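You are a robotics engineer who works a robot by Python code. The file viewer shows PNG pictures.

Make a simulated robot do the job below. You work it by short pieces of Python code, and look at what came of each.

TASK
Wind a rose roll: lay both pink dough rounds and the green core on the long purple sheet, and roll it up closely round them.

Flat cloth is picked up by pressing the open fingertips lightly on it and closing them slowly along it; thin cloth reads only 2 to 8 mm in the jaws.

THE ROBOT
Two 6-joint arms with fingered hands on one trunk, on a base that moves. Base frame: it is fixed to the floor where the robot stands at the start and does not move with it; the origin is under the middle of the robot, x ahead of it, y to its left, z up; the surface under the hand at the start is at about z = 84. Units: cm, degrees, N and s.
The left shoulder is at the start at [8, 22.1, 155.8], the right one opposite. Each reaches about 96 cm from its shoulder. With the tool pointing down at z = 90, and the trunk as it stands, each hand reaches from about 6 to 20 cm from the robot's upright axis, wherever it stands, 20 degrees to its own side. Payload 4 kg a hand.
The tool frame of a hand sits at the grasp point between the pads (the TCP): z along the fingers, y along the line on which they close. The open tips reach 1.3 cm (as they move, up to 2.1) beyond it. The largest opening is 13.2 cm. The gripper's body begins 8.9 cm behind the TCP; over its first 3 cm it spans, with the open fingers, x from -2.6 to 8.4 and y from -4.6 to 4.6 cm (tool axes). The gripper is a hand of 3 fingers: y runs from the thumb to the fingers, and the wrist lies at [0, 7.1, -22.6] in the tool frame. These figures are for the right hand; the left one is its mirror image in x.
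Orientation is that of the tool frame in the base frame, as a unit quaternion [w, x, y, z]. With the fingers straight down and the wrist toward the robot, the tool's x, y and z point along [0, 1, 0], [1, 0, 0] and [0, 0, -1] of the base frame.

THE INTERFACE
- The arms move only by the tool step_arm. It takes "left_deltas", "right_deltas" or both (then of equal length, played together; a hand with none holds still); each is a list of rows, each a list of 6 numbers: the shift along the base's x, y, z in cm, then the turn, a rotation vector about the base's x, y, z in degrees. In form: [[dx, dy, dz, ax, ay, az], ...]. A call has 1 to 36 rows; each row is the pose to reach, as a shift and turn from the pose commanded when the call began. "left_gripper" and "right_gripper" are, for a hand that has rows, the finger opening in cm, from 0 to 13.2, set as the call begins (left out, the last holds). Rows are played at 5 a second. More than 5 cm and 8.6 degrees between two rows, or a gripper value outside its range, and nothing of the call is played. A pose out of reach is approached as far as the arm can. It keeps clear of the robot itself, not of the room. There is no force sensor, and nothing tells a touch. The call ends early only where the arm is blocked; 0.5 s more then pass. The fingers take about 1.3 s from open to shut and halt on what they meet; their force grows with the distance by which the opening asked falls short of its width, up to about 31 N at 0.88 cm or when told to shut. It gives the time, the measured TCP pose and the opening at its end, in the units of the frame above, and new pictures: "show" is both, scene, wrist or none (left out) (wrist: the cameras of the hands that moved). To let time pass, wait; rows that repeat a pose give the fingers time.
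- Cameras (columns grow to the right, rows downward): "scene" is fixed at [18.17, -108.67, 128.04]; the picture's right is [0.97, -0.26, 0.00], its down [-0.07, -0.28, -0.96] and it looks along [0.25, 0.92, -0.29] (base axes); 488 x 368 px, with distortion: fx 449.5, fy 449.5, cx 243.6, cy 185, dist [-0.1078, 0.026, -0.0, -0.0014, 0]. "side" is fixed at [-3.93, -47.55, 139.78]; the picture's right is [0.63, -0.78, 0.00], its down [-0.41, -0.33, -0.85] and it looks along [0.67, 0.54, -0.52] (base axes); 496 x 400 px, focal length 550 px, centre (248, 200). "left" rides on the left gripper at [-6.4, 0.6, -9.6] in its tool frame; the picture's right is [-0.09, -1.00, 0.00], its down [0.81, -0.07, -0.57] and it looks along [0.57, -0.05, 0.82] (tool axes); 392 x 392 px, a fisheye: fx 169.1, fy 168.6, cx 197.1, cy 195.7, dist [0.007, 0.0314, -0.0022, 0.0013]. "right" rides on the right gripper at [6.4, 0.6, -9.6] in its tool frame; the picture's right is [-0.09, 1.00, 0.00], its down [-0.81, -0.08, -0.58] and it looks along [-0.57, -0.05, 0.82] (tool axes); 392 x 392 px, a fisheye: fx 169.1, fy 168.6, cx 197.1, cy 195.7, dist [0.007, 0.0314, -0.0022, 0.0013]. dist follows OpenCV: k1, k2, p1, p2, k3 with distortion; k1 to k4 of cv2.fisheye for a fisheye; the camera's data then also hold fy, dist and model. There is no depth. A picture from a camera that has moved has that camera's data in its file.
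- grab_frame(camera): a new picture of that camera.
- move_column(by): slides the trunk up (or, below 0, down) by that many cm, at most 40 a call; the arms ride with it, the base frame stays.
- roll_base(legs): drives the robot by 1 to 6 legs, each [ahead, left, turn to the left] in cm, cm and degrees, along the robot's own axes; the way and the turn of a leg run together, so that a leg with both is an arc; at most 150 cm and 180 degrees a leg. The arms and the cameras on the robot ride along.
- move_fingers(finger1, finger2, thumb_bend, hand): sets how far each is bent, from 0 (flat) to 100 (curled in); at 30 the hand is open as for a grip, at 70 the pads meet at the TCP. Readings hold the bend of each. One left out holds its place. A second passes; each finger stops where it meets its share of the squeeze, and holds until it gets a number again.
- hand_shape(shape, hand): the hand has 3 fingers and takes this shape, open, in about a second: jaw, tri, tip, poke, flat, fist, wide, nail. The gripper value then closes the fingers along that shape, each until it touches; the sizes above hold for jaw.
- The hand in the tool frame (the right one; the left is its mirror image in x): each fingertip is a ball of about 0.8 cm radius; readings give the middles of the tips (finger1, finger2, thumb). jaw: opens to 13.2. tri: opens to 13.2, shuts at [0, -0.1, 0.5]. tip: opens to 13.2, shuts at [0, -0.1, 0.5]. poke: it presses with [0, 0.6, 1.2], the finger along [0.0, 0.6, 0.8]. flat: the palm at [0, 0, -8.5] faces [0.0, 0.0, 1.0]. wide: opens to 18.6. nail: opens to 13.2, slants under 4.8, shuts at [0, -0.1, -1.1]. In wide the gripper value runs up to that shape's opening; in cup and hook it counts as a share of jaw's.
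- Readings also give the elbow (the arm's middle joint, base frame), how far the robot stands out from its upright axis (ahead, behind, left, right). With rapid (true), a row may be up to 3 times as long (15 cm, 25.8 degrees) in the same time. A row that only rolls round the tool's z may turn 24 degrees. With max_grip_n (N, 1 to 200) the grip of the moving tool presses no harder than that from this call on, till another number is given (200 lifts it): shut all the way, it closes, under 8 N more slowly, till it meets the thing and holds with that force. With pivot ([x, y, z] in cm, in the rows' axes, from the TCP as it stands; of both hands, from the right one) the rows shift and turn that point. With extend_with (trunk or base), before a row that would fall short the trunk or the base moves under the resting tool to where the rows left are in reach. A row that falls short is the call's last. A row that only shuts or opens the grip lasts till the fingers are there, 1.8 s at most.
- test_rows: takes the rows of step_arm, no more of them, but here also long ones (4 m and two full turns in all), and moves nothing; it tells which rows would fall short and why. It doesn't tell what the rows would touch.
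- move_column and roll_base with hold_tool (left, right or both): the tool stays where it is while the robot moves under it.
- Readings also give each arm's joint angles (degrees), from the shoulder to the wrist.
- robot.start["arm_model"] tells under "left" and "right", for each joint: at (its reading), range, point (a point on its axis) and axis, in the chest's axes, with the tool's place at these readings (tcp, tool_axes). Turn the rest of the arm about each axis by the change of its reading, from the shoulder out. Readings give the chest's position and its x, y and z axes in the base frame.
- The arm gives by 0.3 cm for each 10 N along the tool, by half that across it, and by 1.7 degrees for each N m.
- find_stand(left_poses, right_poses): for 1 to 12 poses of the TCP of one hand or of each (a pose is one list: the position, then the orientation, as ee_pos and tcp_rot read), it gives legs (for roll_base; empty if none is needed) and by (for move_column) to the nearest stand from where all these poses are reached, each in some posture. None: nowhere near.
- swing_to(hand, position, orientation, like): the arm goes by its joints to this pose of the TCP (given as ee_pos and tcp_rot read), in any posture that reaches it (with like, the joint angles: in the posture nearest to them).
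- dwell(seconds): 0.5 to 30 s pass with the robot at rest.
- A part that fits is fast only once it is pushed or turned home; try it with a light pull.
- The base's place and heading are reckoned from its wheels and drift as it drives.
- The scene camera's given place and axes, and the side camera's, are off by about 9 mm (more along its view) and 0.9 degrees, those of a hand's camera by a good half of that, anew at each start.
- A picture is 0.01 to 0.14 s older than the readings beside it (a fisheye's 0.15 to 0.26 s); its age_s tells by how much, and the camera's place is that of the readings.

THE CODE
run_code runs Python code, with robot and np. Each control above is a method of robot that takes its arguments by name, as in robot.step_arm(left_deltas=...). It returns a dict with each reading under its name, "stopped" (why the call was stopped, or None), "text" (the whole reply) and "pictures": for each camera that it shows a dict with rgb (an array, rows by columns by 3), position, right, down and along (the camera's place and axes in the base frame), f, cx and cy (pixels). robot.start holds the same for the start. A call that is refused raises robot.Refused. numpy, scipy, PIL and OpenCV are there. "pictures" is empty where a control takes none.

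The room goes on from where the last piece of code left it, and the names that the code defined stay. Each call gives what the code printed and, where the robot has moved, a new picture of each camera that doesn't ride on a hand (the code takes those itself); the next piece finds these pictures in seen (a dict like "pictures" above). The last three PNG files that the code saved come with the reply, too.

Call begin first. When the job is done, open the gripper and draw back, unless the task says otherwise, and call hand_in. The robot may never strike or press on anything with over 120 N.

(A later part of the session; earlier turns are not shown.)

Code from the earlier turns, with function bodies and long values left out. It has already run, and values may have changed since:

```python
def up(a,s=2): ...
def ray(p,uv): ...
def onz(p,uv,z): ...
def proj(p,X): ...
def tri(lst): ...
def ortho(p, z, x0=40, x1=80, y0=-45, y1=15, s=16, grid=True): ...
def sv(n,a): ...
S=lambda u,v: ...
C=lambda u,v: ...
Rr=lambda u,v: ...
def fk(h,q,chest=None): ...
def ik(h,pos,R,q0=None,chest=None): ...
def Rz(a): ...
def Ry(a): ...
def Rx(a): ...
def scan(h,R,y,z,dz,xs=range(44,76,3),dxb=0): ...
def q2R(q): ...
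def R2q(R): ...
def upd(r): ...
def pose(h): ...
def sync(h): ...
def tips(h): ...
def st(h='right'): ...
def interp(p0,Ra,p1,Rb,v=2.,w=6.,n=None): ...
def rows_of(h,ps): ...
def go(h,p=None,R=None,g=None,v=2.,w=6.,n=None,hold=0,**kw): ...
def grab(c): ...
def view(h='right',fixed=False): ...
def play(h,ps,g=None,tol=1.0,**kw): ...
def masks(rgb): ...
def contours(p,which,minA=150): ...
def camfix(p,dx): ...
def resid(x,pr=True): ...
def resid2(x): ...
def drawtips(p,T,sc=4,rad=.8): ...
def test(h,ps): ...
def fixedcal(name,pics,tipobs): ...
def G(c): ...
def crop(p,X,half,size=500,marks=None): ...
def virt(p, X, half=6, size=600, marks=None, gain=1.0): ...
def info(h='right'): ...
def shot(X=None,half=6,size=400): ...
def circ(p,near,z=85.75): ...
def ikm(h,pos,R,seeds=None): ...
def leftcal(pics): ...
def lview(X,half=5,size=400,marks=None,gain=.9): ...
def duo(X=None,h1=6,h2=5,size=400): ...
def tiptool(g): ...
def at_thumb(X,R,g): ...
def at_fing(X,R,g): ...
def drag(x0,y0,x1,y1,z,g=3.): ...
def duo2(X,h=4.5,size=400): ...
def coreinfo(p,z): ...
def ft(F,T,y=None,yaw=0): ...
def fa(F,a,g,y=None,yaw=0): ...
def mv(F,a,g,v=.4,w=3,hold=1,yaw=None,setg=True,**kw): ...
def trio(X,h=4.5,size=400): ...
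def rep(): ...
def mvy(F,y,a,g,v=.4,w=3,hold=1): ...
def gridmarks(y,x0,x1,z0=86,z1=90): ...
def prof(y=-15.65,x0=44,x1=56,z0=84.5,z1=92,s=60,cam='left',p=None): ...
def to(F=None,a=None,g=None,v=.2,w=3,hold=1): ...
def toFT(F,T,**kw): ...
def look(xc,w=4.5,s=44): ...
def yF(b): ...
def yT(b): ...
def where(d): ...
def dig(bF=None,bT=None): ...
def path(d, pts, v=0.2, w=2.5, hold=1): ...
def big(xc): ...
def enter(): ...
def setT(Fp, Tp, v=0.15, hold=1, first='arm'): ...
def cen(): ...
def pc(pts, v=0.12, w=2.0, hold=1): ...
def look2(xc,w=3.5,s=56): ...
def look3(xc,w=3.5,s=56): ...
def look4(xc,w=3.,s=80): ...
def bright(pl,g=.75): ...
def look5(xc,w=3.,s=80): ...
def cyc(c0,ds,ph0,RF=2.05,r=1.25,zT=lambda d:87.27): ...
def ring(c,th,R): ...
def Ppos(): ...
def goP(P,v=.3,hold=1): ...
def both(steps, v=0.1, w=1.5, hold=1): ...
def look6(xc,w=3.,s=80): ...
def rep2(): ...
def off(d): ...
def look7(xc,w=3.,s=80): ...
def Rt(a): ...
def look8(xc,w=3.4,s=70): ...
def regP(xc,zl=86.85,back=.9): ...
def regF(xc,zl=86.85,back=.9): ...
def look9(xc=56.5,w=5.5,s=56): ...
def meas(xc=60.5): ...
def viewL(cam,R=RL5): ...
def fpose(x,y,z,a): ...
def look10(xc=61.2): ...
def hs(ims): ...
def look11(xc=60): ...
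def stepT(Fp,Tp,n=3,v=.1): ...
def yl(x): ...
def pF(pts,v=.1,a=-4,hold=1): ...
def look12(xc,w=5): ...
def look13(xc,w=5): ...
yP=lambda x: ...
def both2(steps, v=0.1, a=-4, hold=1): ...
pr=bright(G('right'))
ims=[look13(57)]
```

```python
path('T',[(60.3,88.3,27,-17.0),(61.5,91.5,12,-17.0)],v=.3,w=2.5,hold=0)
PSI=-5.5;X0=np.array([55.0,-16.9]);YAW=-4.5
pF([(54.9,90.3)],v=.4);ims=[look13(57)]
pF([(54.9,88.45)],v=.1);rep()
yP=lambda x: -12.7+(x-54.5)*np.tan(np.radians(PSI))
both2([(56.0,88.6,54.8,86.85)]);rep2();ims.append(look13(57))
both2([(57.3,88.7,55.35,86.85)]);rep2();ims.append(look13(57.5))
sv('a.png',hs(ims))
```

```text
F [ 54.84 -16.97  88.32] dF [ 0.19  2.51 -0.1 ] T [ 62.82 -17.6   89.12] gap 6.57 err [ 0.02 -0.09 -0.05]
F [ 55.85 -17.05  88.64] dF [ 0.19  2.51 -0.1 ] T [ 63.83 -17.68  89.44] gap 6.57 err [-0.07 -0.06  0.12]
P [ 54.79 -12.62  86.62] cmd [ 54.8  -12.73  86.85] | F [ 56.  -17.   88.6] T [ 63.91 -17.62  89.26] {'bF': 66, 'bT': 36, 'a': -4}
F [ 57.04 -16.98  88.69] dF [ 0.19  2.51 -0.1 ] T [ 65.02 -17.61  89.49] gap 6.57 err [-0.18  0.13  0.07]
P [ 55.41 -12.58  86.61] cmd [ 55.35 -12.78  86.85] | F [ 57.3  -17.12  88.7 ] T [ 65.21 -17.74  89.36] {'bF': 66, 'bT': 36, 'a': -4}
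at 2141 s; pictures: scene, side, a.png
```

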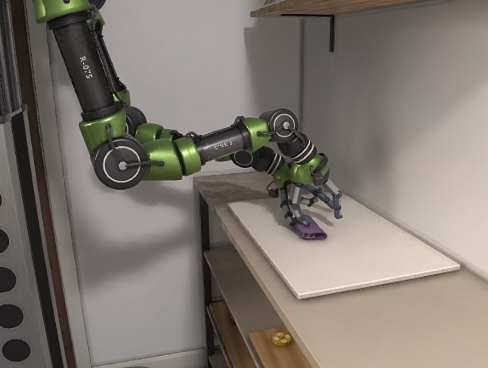

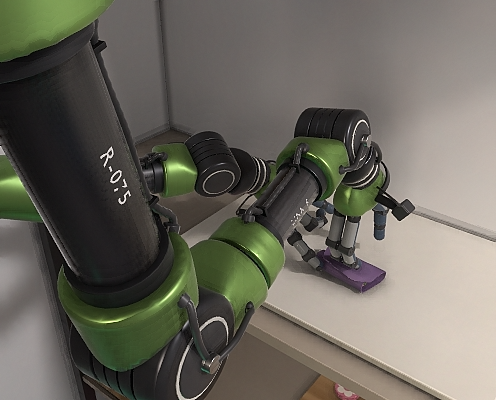

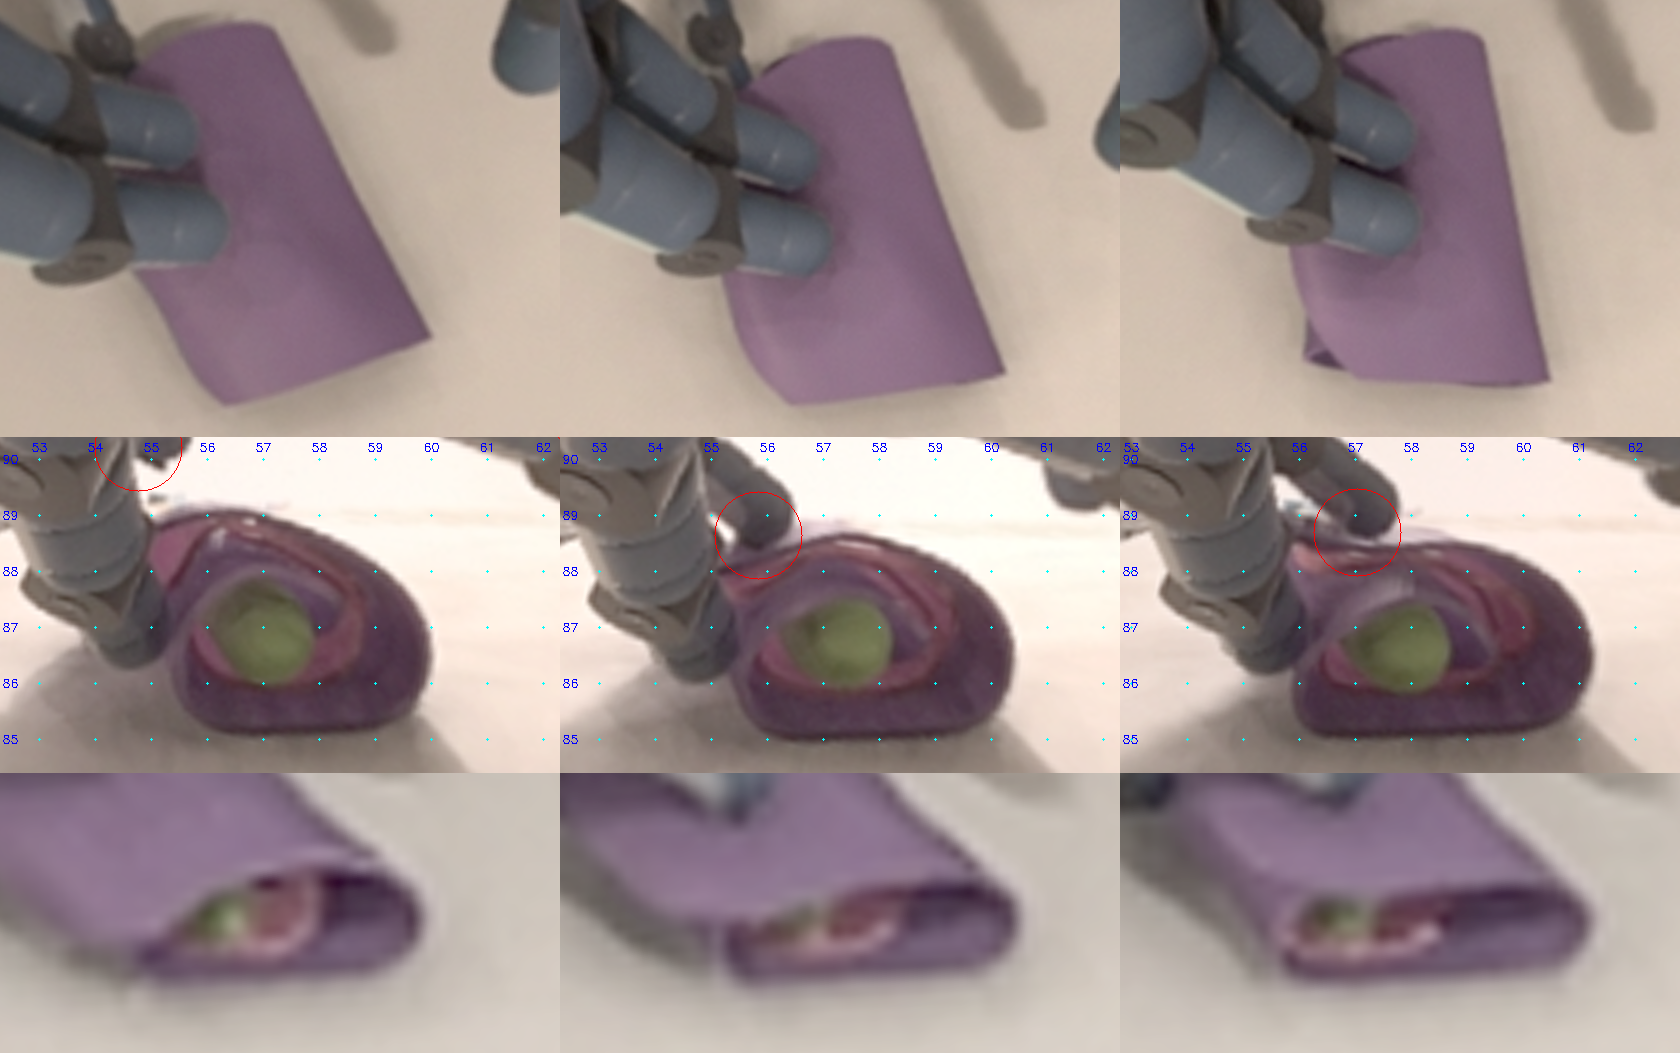

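```python
pF([(57.3,90.2)],v=.15)
pF([(52.8,90.2)],v=.4,a=-12,hold=0)
ims=[look13(57.5)]
pr=bright(G('right'));sv('b.png',ortho(pr,87.0,51,64,-24,-7,s=50))
YAW=-6.0
pF([(52.8,86.85)],v=.3,a=-12,hold=0)
pF([(54.7,86.85)],v=.12,a=-12);rep2();ims.append(look13(57.5))
sv('a.png',hs(ims))
```

```text
F [ 54.5 -17.   86.8] dF [ 0.27  2.51 -0.1 ] T [ 62.27 -17.79  88.72] gap 6.57 err [-0.13 -0.13  0.04]
P [ 55.42 -12.59  86.59] cmd [ 55.35 -12.78  86.85] | F [ 54.7  -16.87  86.85] T [ 62.42 -17.68  88.6 ] {'bF': 66, 'bT': 36, 'a': -12}
at 2154 s; pictures: scene, side, b.png, a.png
```

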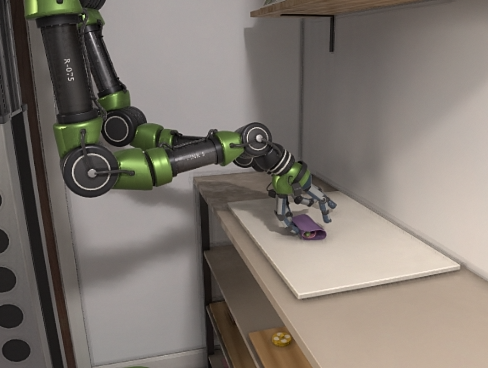

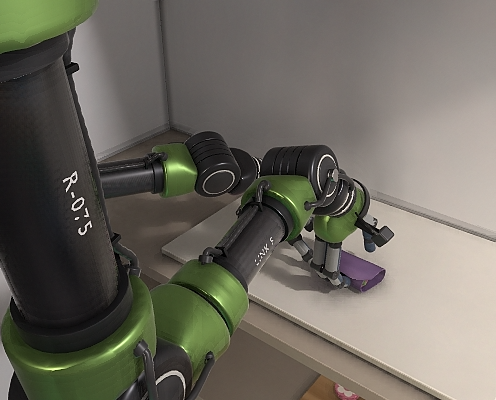

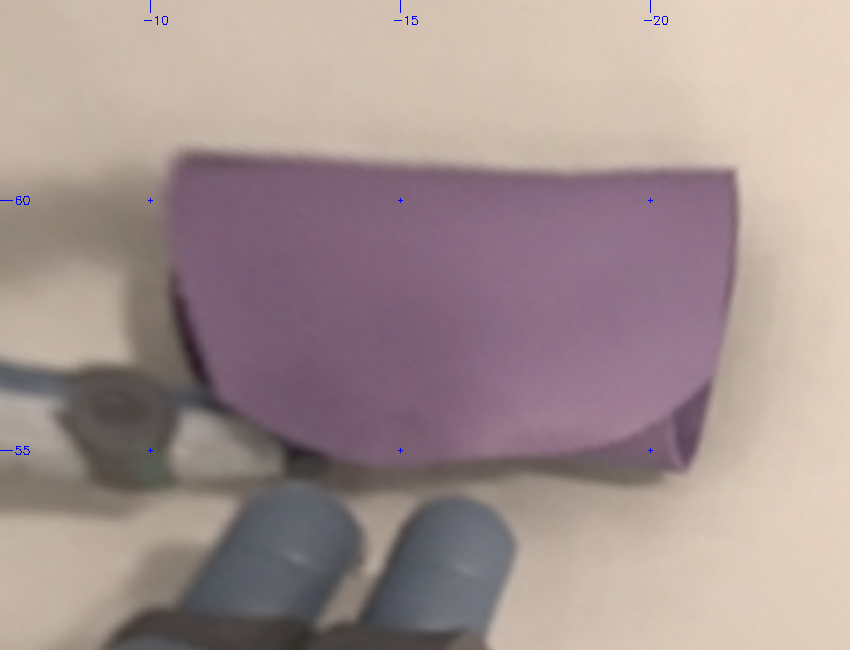

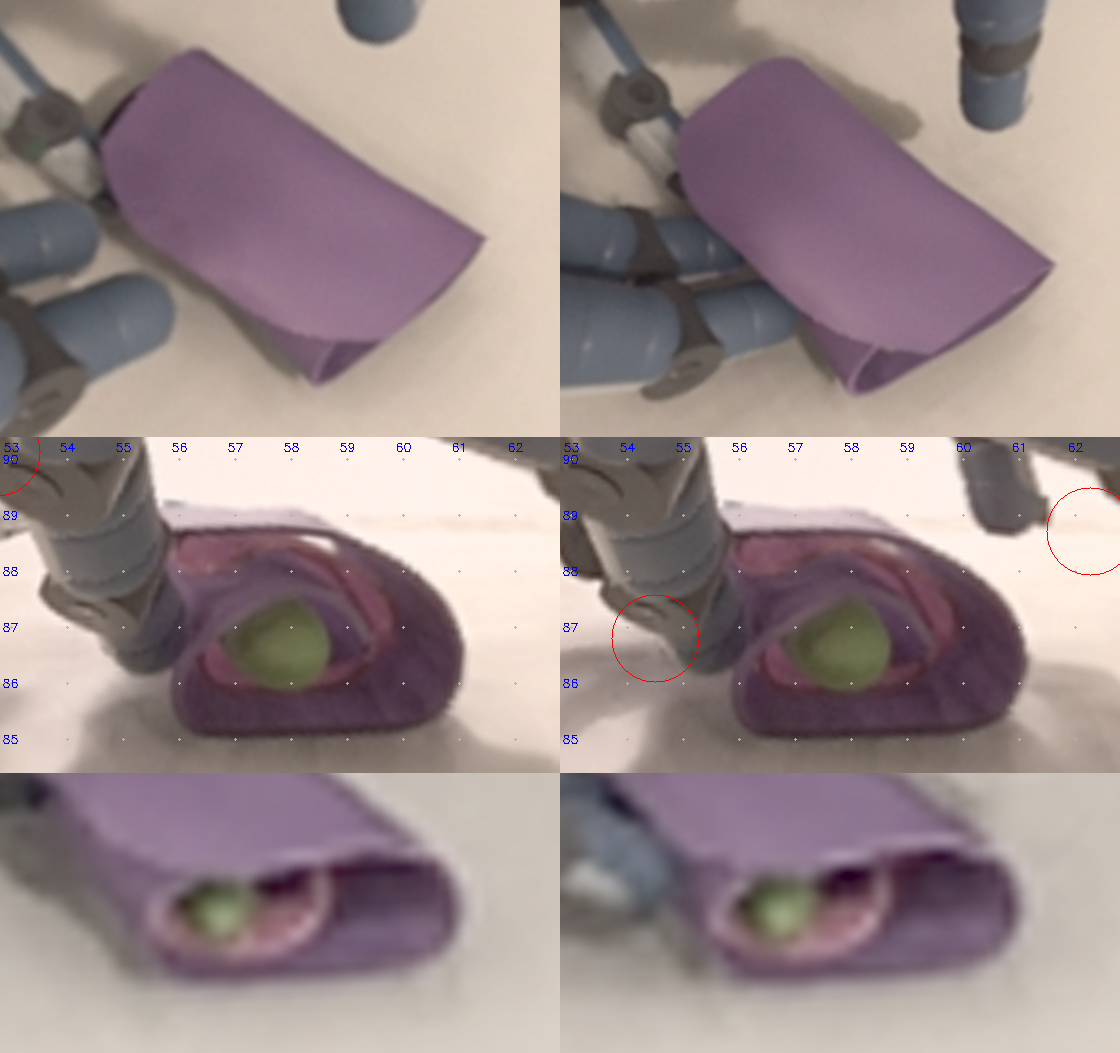

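```python
pF([(54.2,86.85)],v=.2,a=-12,hold=0)
PSI=-3.5;X0=np.array([55.0,-17.9]);YAW=-3.5
pF([(53.9,86.8)],v=.2,a=-12,hold=0)
pF([(54.6,86.8)],v=.1,a=-12)
pF([(55.1,87.2)],v=.08,a=-12);rep2();ims=[look13(57.8)]
pF([(55.7,87.65)],v=.08,a=-12);rep2();ims.append(look13(57.8))
sv('a.png',hs(ims))
```

```text
F [ 54.89 -17.99  87.36] dF [ 0.17  2.51 -0.11] T [ 62.68 -18.5   89.27] gap 6.57 err [-0.14 -0.09  0.25]
P [ 55.42 -12.58  86.61] cmd [ 55.35 -12.78  86.85] | F [ 55.1  -17.91  87.2 ] T [ 62.85 -18.38  88.95] {'bF': 66, 'bT': 36, 'a': -12}
F [ 55.48 -17.97  87.56] dF [ 0.17  2.51 -0.11] T [ 63.27 -18.48  89.47] gap 6.57 err [-0.15 -0.04  0.  ]
P [ 55.42 -12.59  86.61] cmd [ 55.35 -12.78  86.85] | F [ 55.7  -17.94  87.65] T [ 63.45 -18.42  89.4 ] {'bF': 66, 'bT': 36, 'a': -12}
at 2164 s; pictures: scene, side, a.png
```

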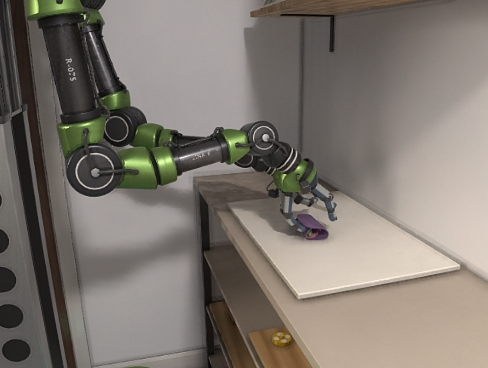

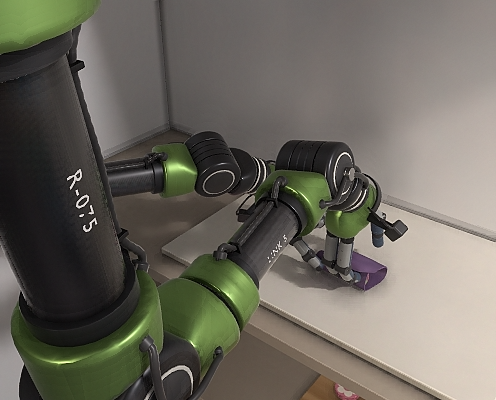

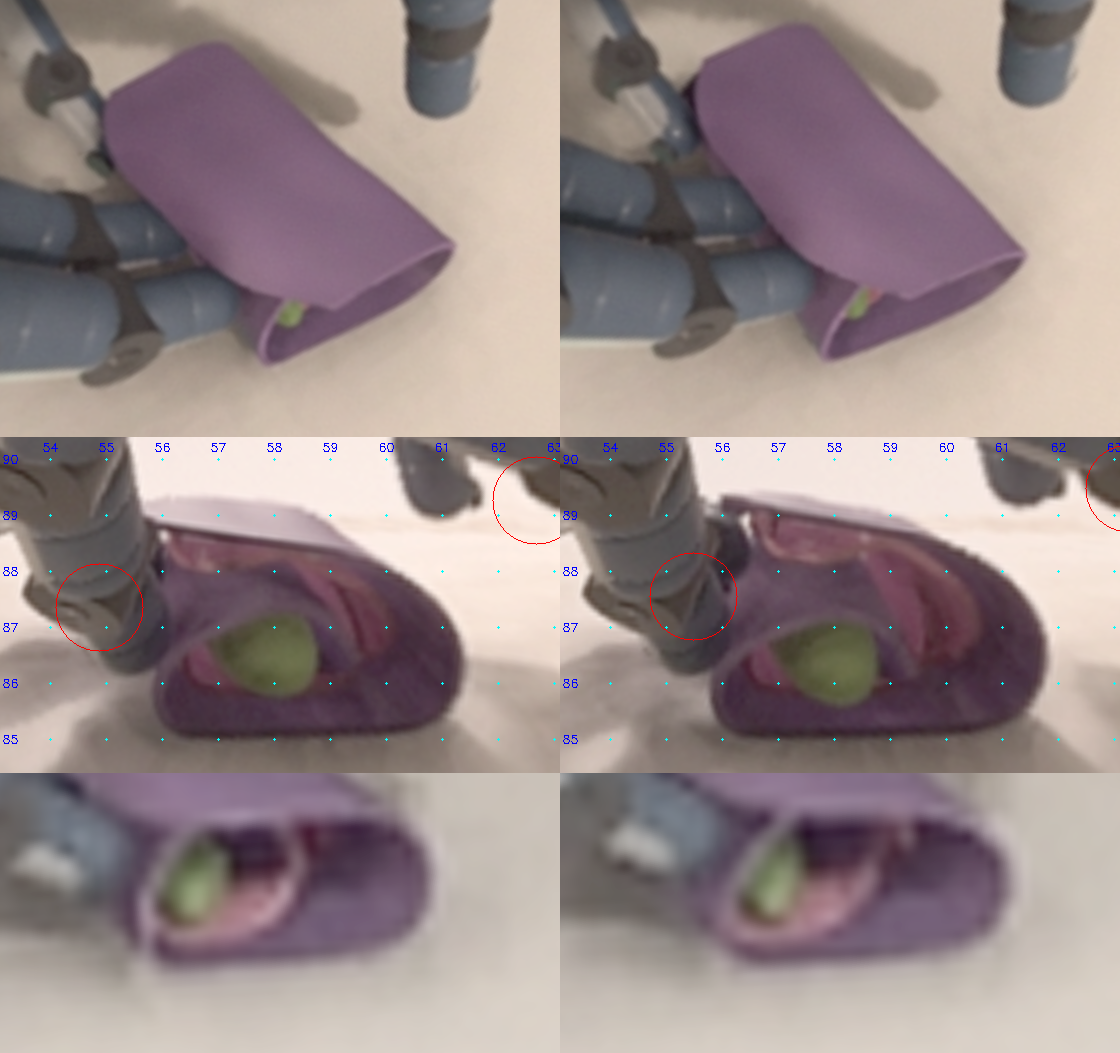

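```python
X0=np.array([55.0,-17.7]);PSI=-3.0;YAW=-3.5
yP=lambda x: -13.6+(x-55)*np.tan(np.radians(PSI))
def rF(xc,zl=86.8,back=.8):
    p=where('F');xb=min(p[0],xc)-back
    pF([(xb,p[2]),(xb,zl)],v=.4,a=-12,hold=0);pF([(xc,zl)],v=.15,a=-12)
def rP(xc,zl=86.85,back=.8):
    p=Ppos();xb=min(p[0],xc)-back
    goP((xb,p[1],p[2]),v=.4,hold=0);goP((xb,yP(xb),zl),v=.4,hold=0);goP((xc,yP(xc),zl),v=.15,hold=1)
rP(55.45)
both2([(56.2,88.0,56.0,87.4)],a=-12);rep2();ims=[look13(58.5)]
rF(55.95)
both2([(56.65,87.45,56.8,88.0)],a=-12);rep2();ims.append(look13(59))
sv('a.png',hs(ims))
```

```text
F [ 55.91 -17.84  87.91] dF [ 0.17  2.51 -0.11] T [ 63.7  -18.35  89.82] gap 6.57 err [-0.22 -0.09  0.  ]
P [ 55.85 -13.55  87.2 ] cmd [ 56.   -13.65  87.4 ] | F [ 56.2  -17.76  88.  ] T [ 63.95 -18.24  89.75] {'bF': 66, 'bT': 36, 'a': -12}
F [ 56.42 -17.72  87.43] dF [ 0.17  2.51 -0.11] T [ 64.21 -18.23  89.34] gap 6.57 err [-0.16  0.06  0.07]
P [ 56.8  -13.55  87.64] cmd [ 56.8  -13.69  88.  ] | F [ 56.65 -17.79  87.45] T [ 64.4  -18.26  89.2 ] {'bF': 66, 'bT': 36, 'a': -12}
at 2177 s; pictures: scene, side, a.png
```

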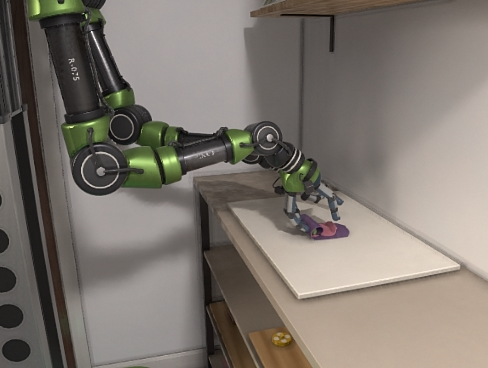

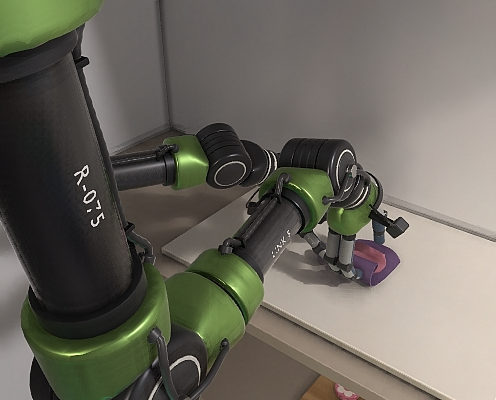

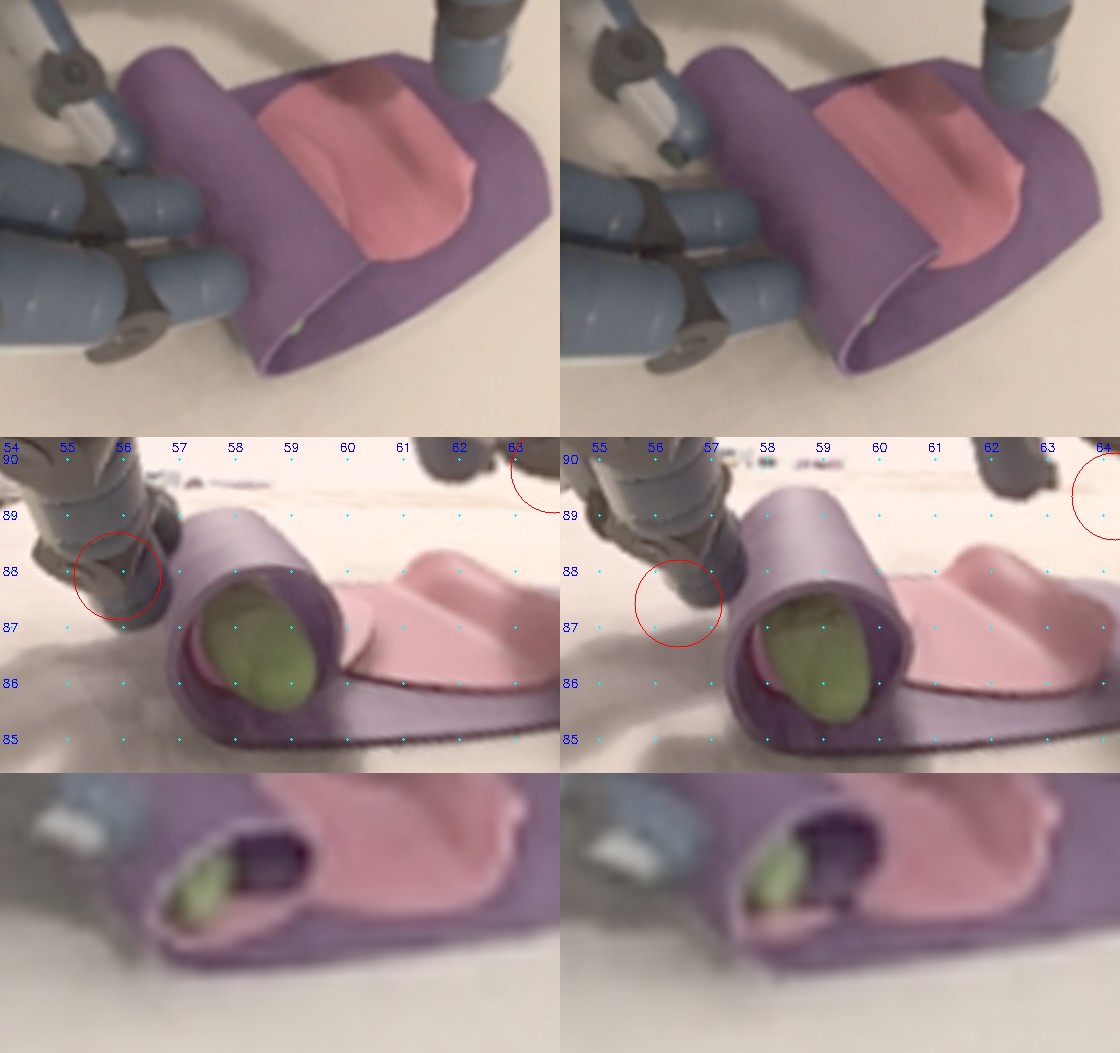

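```python
rP(56.6)
pF([(56.0,87.5),(56.0,90.5)],v=.25,a=-10)
robot.dwell(seconds=.5)
pr=bright(G('right'));print(pr['position'])
sv('b.png',np.hstack([ortho(pr,87.0,54,72,-24,-8,s=40),ortho(pr,85.8,54,72,-24,-8,s=40)]))
sv('a.png',look13(60))
```

```text
[ 54.59 -23.8  100.69]
at 2185 s; pictures: scene, side, b.png, a.png
```

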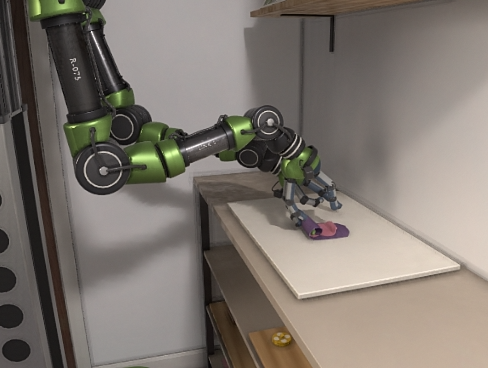

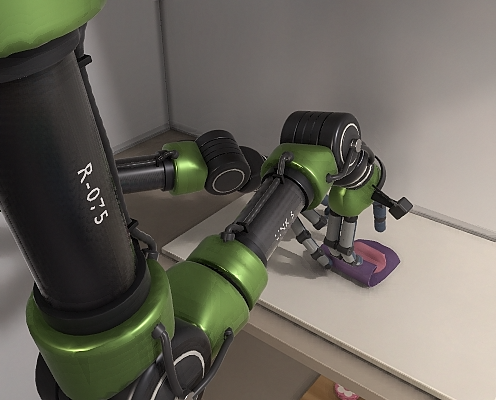

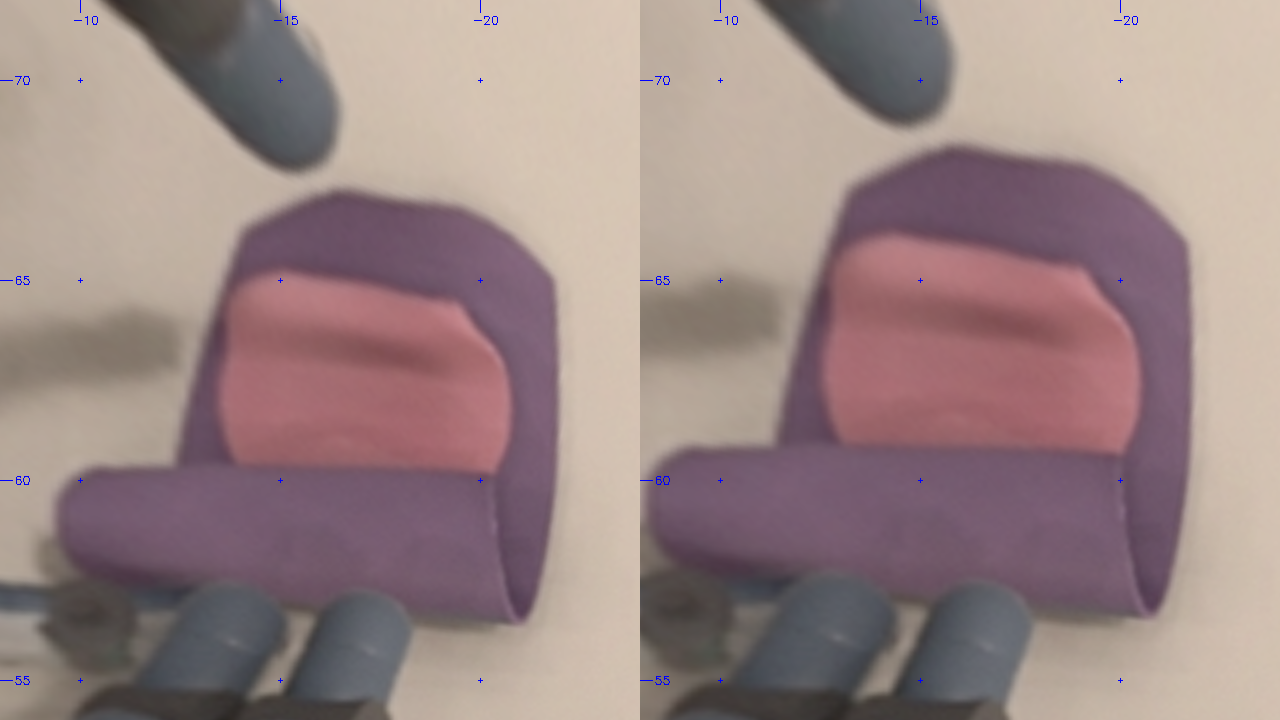

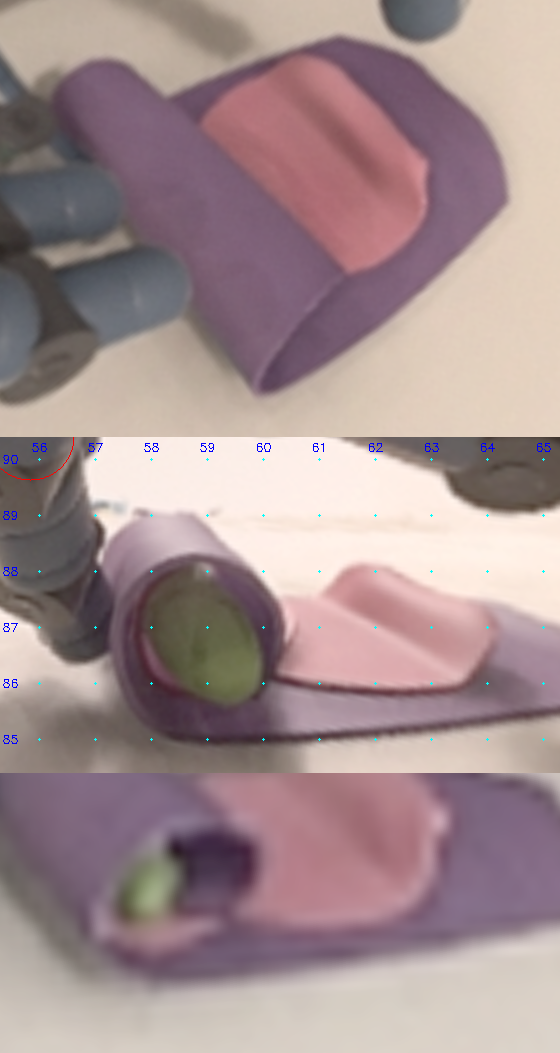

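```python
YC=-18.1;YAW=-5.0
path('F',[(55.2,89.5,-10),(55.2,87.0,-10)],v=.3,hold=0)
path('F',[(56.0,86.85,-10)],v=.12)
setT((56.05,86.85),(61.6,88.0),v=.12)
ims=[look13(59)]
stepT((56.1,86.85),(60.3,87.85),3);rep();ims.append(look13(59))
stepT((56.45,87.2),(60.6,87.45),1)
stepT((56.8,87.55),(60.9,87.15),1);rep();ims.append(look13(59))
sv('a.png',hs(ims))
```

```text
F [ 55.82 -17.97  86.76] dF [ 0.23  2.51 -0.09] T [ 60.32 -18.44  87.8 ] gap 3.1 err [-0.21  0.11 -0.  ]
F [ 56.65 -18.02  87.56] dF [ 0.2   2.51 -0.1 ] T [ 60.93 -18.38  87.1 ] gap 2.9 err [-0.06  0.07  0.07]
at 2202 s; pictures: scene, side, a.png
```

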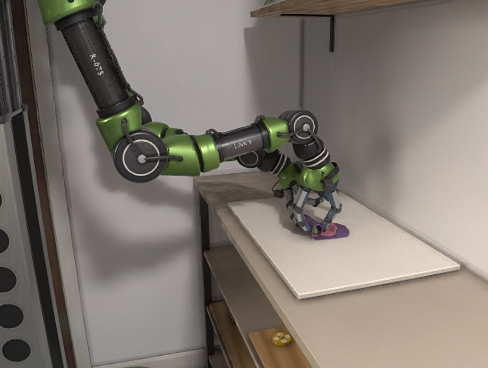

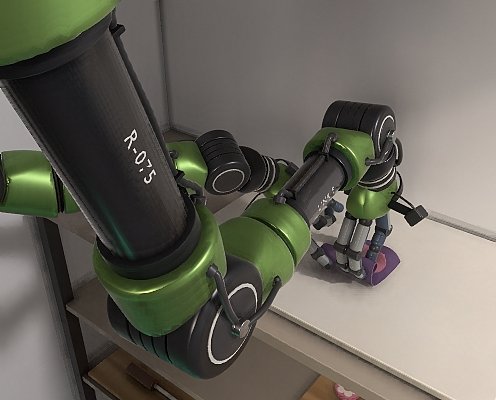

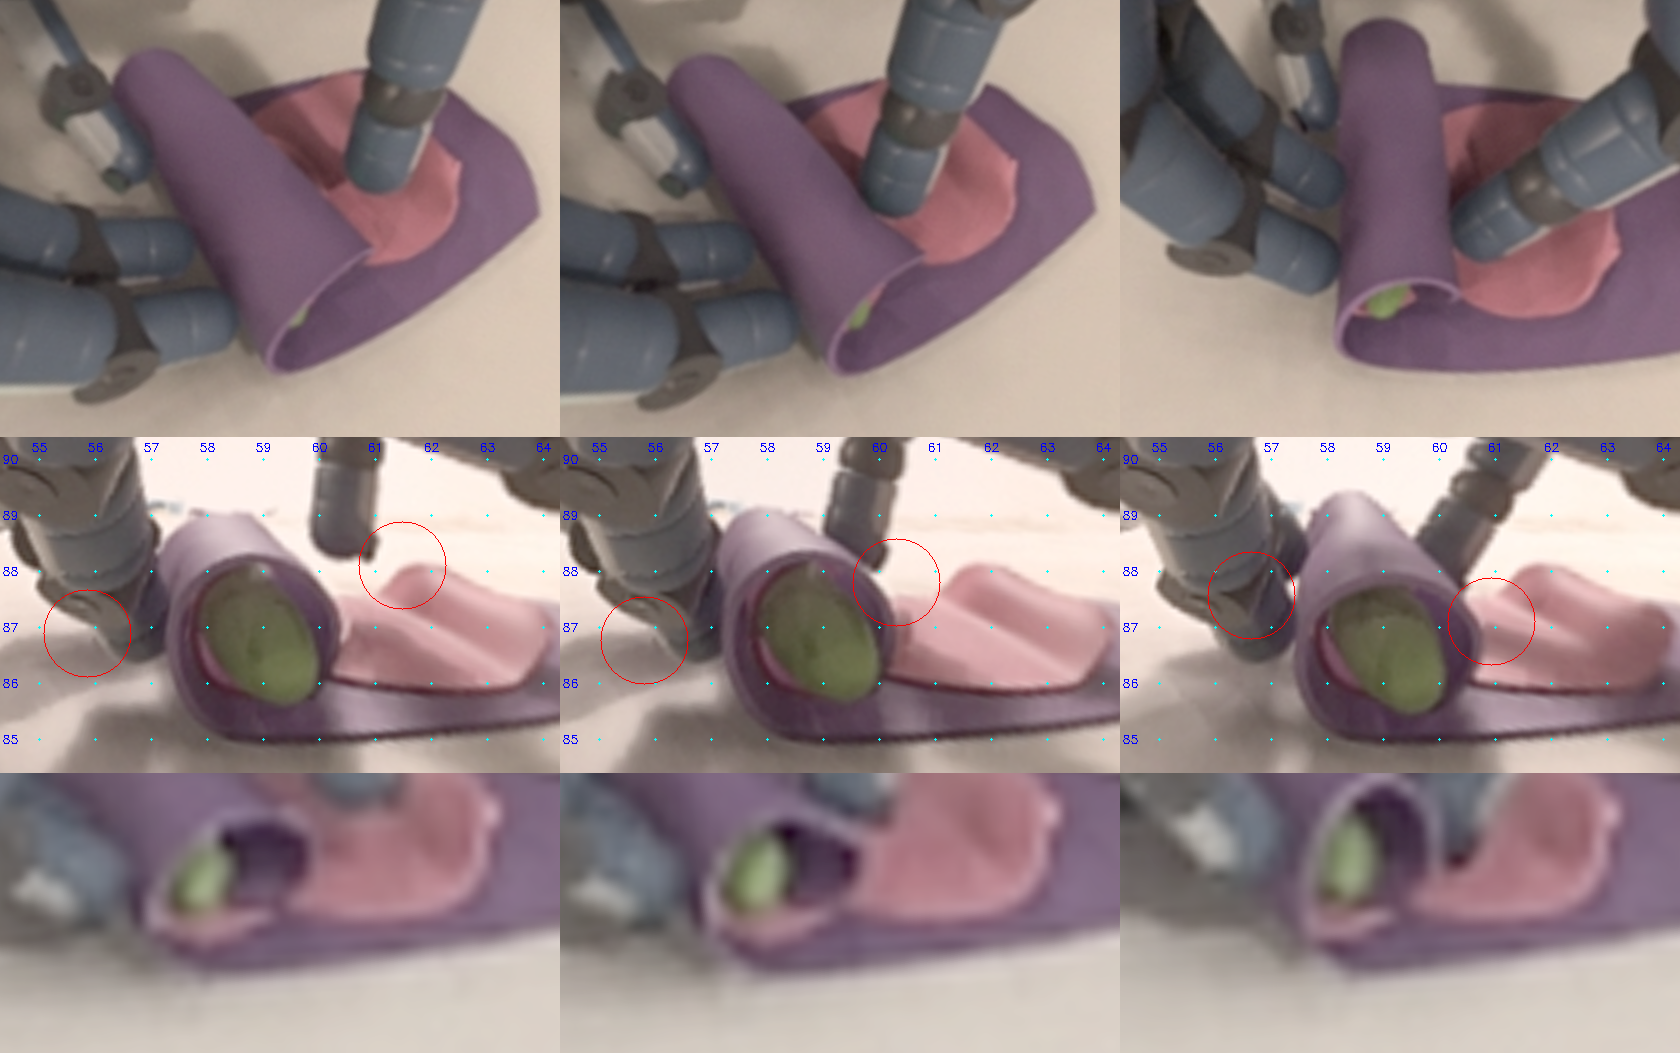

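```python
dig(bT=50);dig(bT=36)
PSI=-7.0;X0=np.array([57.0,-18.1]);YAW=-6.0
yP=lambda x: -13.65+(x-56.6)*np.tan(np.radians(PSI))
pF([(56.8,87.55)],a=-8)
both2([(56.8,87.55,56.8,86.9),(57.3,87.95,57.5,87.55)],a=-8);rep2();ims=[look13(59.5)]
X0=np.array([57.0,-17.1])
p=where('F');path('F',[(p[0]-.6,p[2]+.2,-8,p[1]),(p[0]-.6,89.9,-8,p[1])],v=.25,hold=0)
pF([(58.1,89.9)],v=.3,a=-6);ims.append(look13(59.5))
pF([(58.1,88.65)],v=.1,a=-6);rep2();ims.append(look13(59.5))
sv('a.png',hs(ims))
```

```text
F [ 57.04 -18.07  87.97] dF [ 0.27  2.51 -0.09] T [ 64.95 -18.92  89.2 ] gap 6.52 err [-0.18  0.05  0.1 ]
P [ 57.61 -13.66  87.32] cmd [ 57.5  -13.76  87.55] | F [ 57.3  -18.14  87.95] T [ 65.13 -18.96  89.16] {'bF': 66, 'bT': 36, 'a': -8}
F [ 57.9  -17.18  88.58] dF [ 0.26  2.51 -0.09] T [ 65.86 -18.    89.54] gap 6.52 err [-0.11  0.05  0.01]
P [ 57.61 -13.69  87.33] cmd [ 57.5  -13.76  87.55] | F [ 58.1  -17.24  88.65] T [ 65.96 -18.06  89.58] {'bF': 66, 'bT': 36, 'a': -6}
at 2217 s; pictures: scene, side, a.png
```

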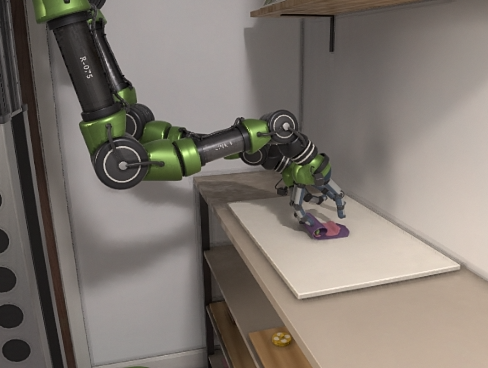

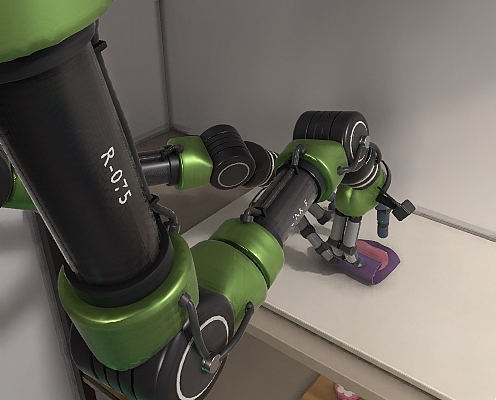

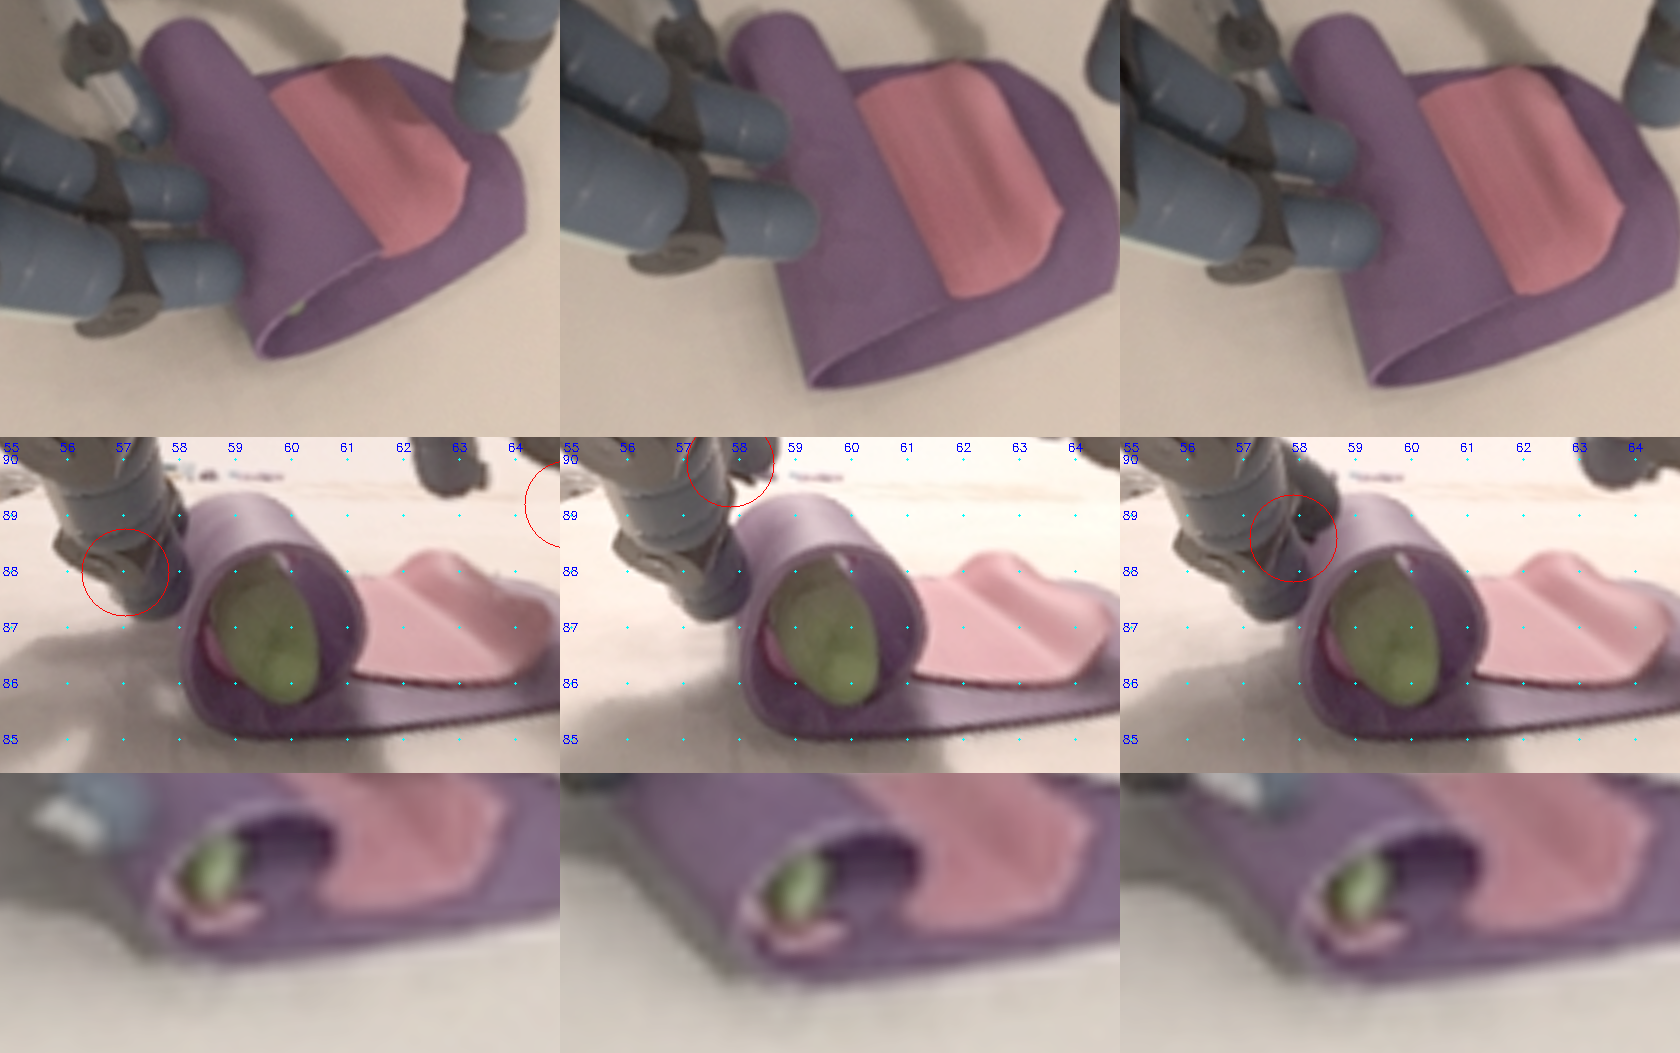

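```python
def rFtop(x,z,zt=90.1,a=-6):
    p=where('F');path('F',[(p[0]-.1,zt,a,p[1])],v=.25,hold=0);pF([(x,zt)],v=.4,a=a,hold=0);pF([(x,z)],v=.12,a=a)
pF([(58.25,88.5)],a=-6)
rP(57.55)
both2([(59.15,88.75,58.05,87.3),(60.1,88.9,58.6,87.75)],a=-6);rep2();ims=[look13(60.5)]
rP(58.55);
rFtop(59.1,88.5)
ims.append(look13(60.5))
both2([(60.0,88.75,59.05,87.3),(61.0,88.9,59.6,87.75)],a=-6);rep2();ims.append(look13(61.5))
sv('a.png',hs(ims))
```

```text
F [ 59.94 -17.55  88.91] dF [ 0.26  2.51 -0.1 ] T [ 67.9  -18.39  89.87] gap 6.52 err [-0.07 -0.08  0.09]
P [ 58.62 -13.93  87.71] cmd [ 58.6  -13.9   87.75] | F [ 60.1  -17.48  88.9 ] T [ 67.96 -18.31  89.83] {'bF': 66, 'bT': 36, 'a': -6}
F [ 60.75 -17.49  88.85] dF [ 0.25  2.51 -0.1 ] T [ 68.71 -18.3   89.78] gap 6.52 err [-0.16  0.1   0.02]
P [ 59.53 -13.92  87.45] cmd [ 59.6  -14.02  87.75] | F [ 61.   -17.59  88.9 ] T [ 68.86 -18.42  89.83] {'bF': 66, 'bT': 36, 'a': -6}
at 2241 s; pictures: scene, side, a.png
```

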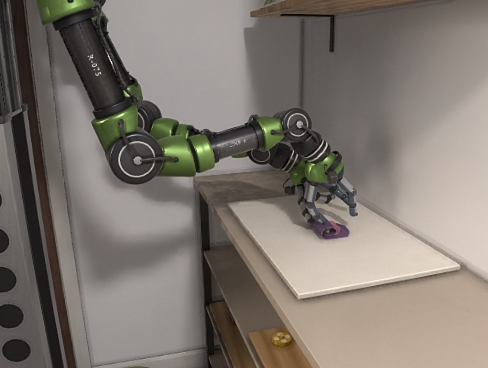

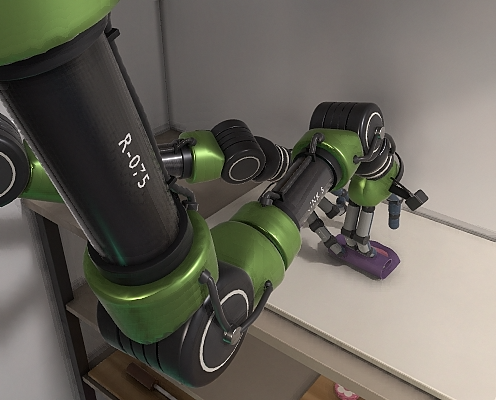

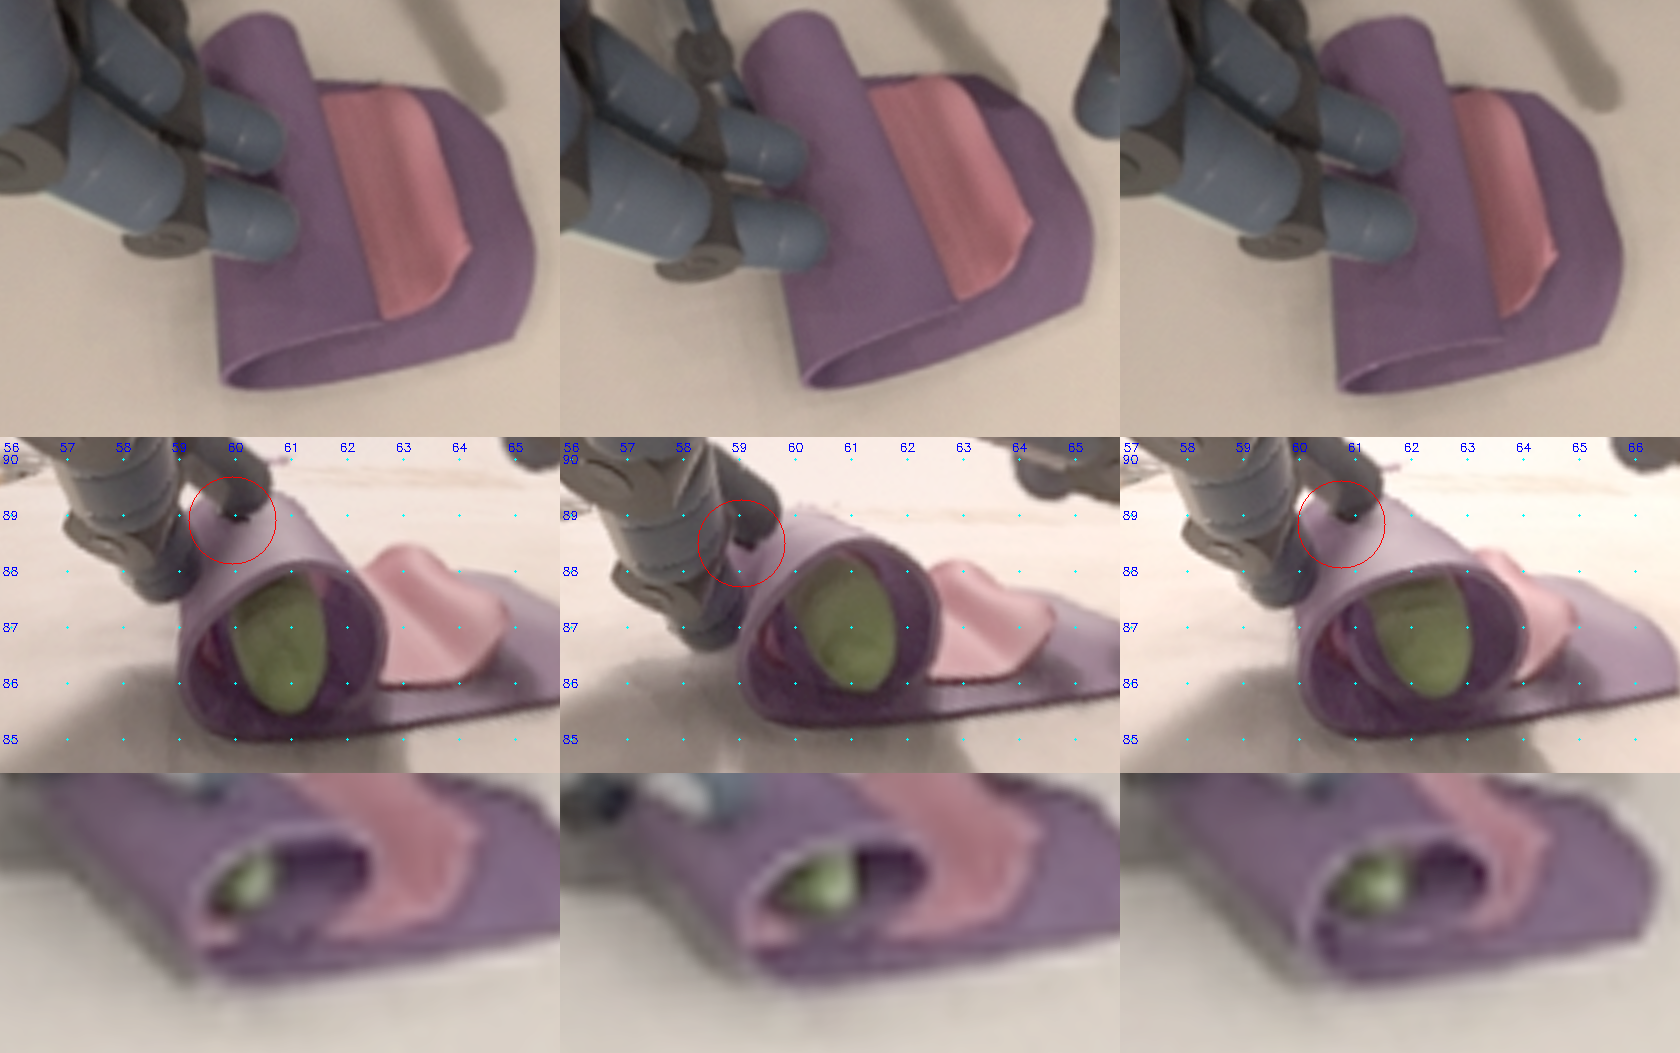

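```python
rP(59.6)
rFtop(60.2,88.55,zt=90.2)
both2([(61.1,88.85,60.1,87.3),(62.1,89.05,60.65,87.75)],a=-6);rep2();ims=[look13(62.5)]
rP(60.65)
rFtop(61.25,88.65,zt=90.4)
ims.append(look13(62.5))
both2([(62.15,88.95,61.15,87.3),(63.15,89.15,61.7,87.75)],a=-6);rep2();ims.append(look13(63.5))
sv('a.png',hs(ims))
```

```text
F [ 61.91 -17.71  88.97] dF [ 0.26  2.51 -0.1 ] T [ 69.87 -18.53  89.92] gap 6.52 err [-0.1   0.01  0.  ]
P [ 60.72 -14.1   87.57] cmd [ 60.65 -14.15  87.75] | F [ 62.1  -17.73  89.05] T [ 69.96 -18.55  89.98] {'bF': 66, 'bT': 36, 'a': -6}
F [ 62.88 -18.01  89.2 ] dF [ 0.25  2.51 -0.1 ] T [ 70.84 -18.82  90.15] gap 6.52 err [-0.18 -0.16  0.13]
P [ 61.74 -14.23  87.53] cmd [ 61.7  -14.28  87.75] | F [ 63.15 -17.86  89.15] T [ 71.01 -18.68  90.08] {'bF': 66, 'bT': 36, 'a': -6}
at 2270 s; pictures: scene, side, a.png
```

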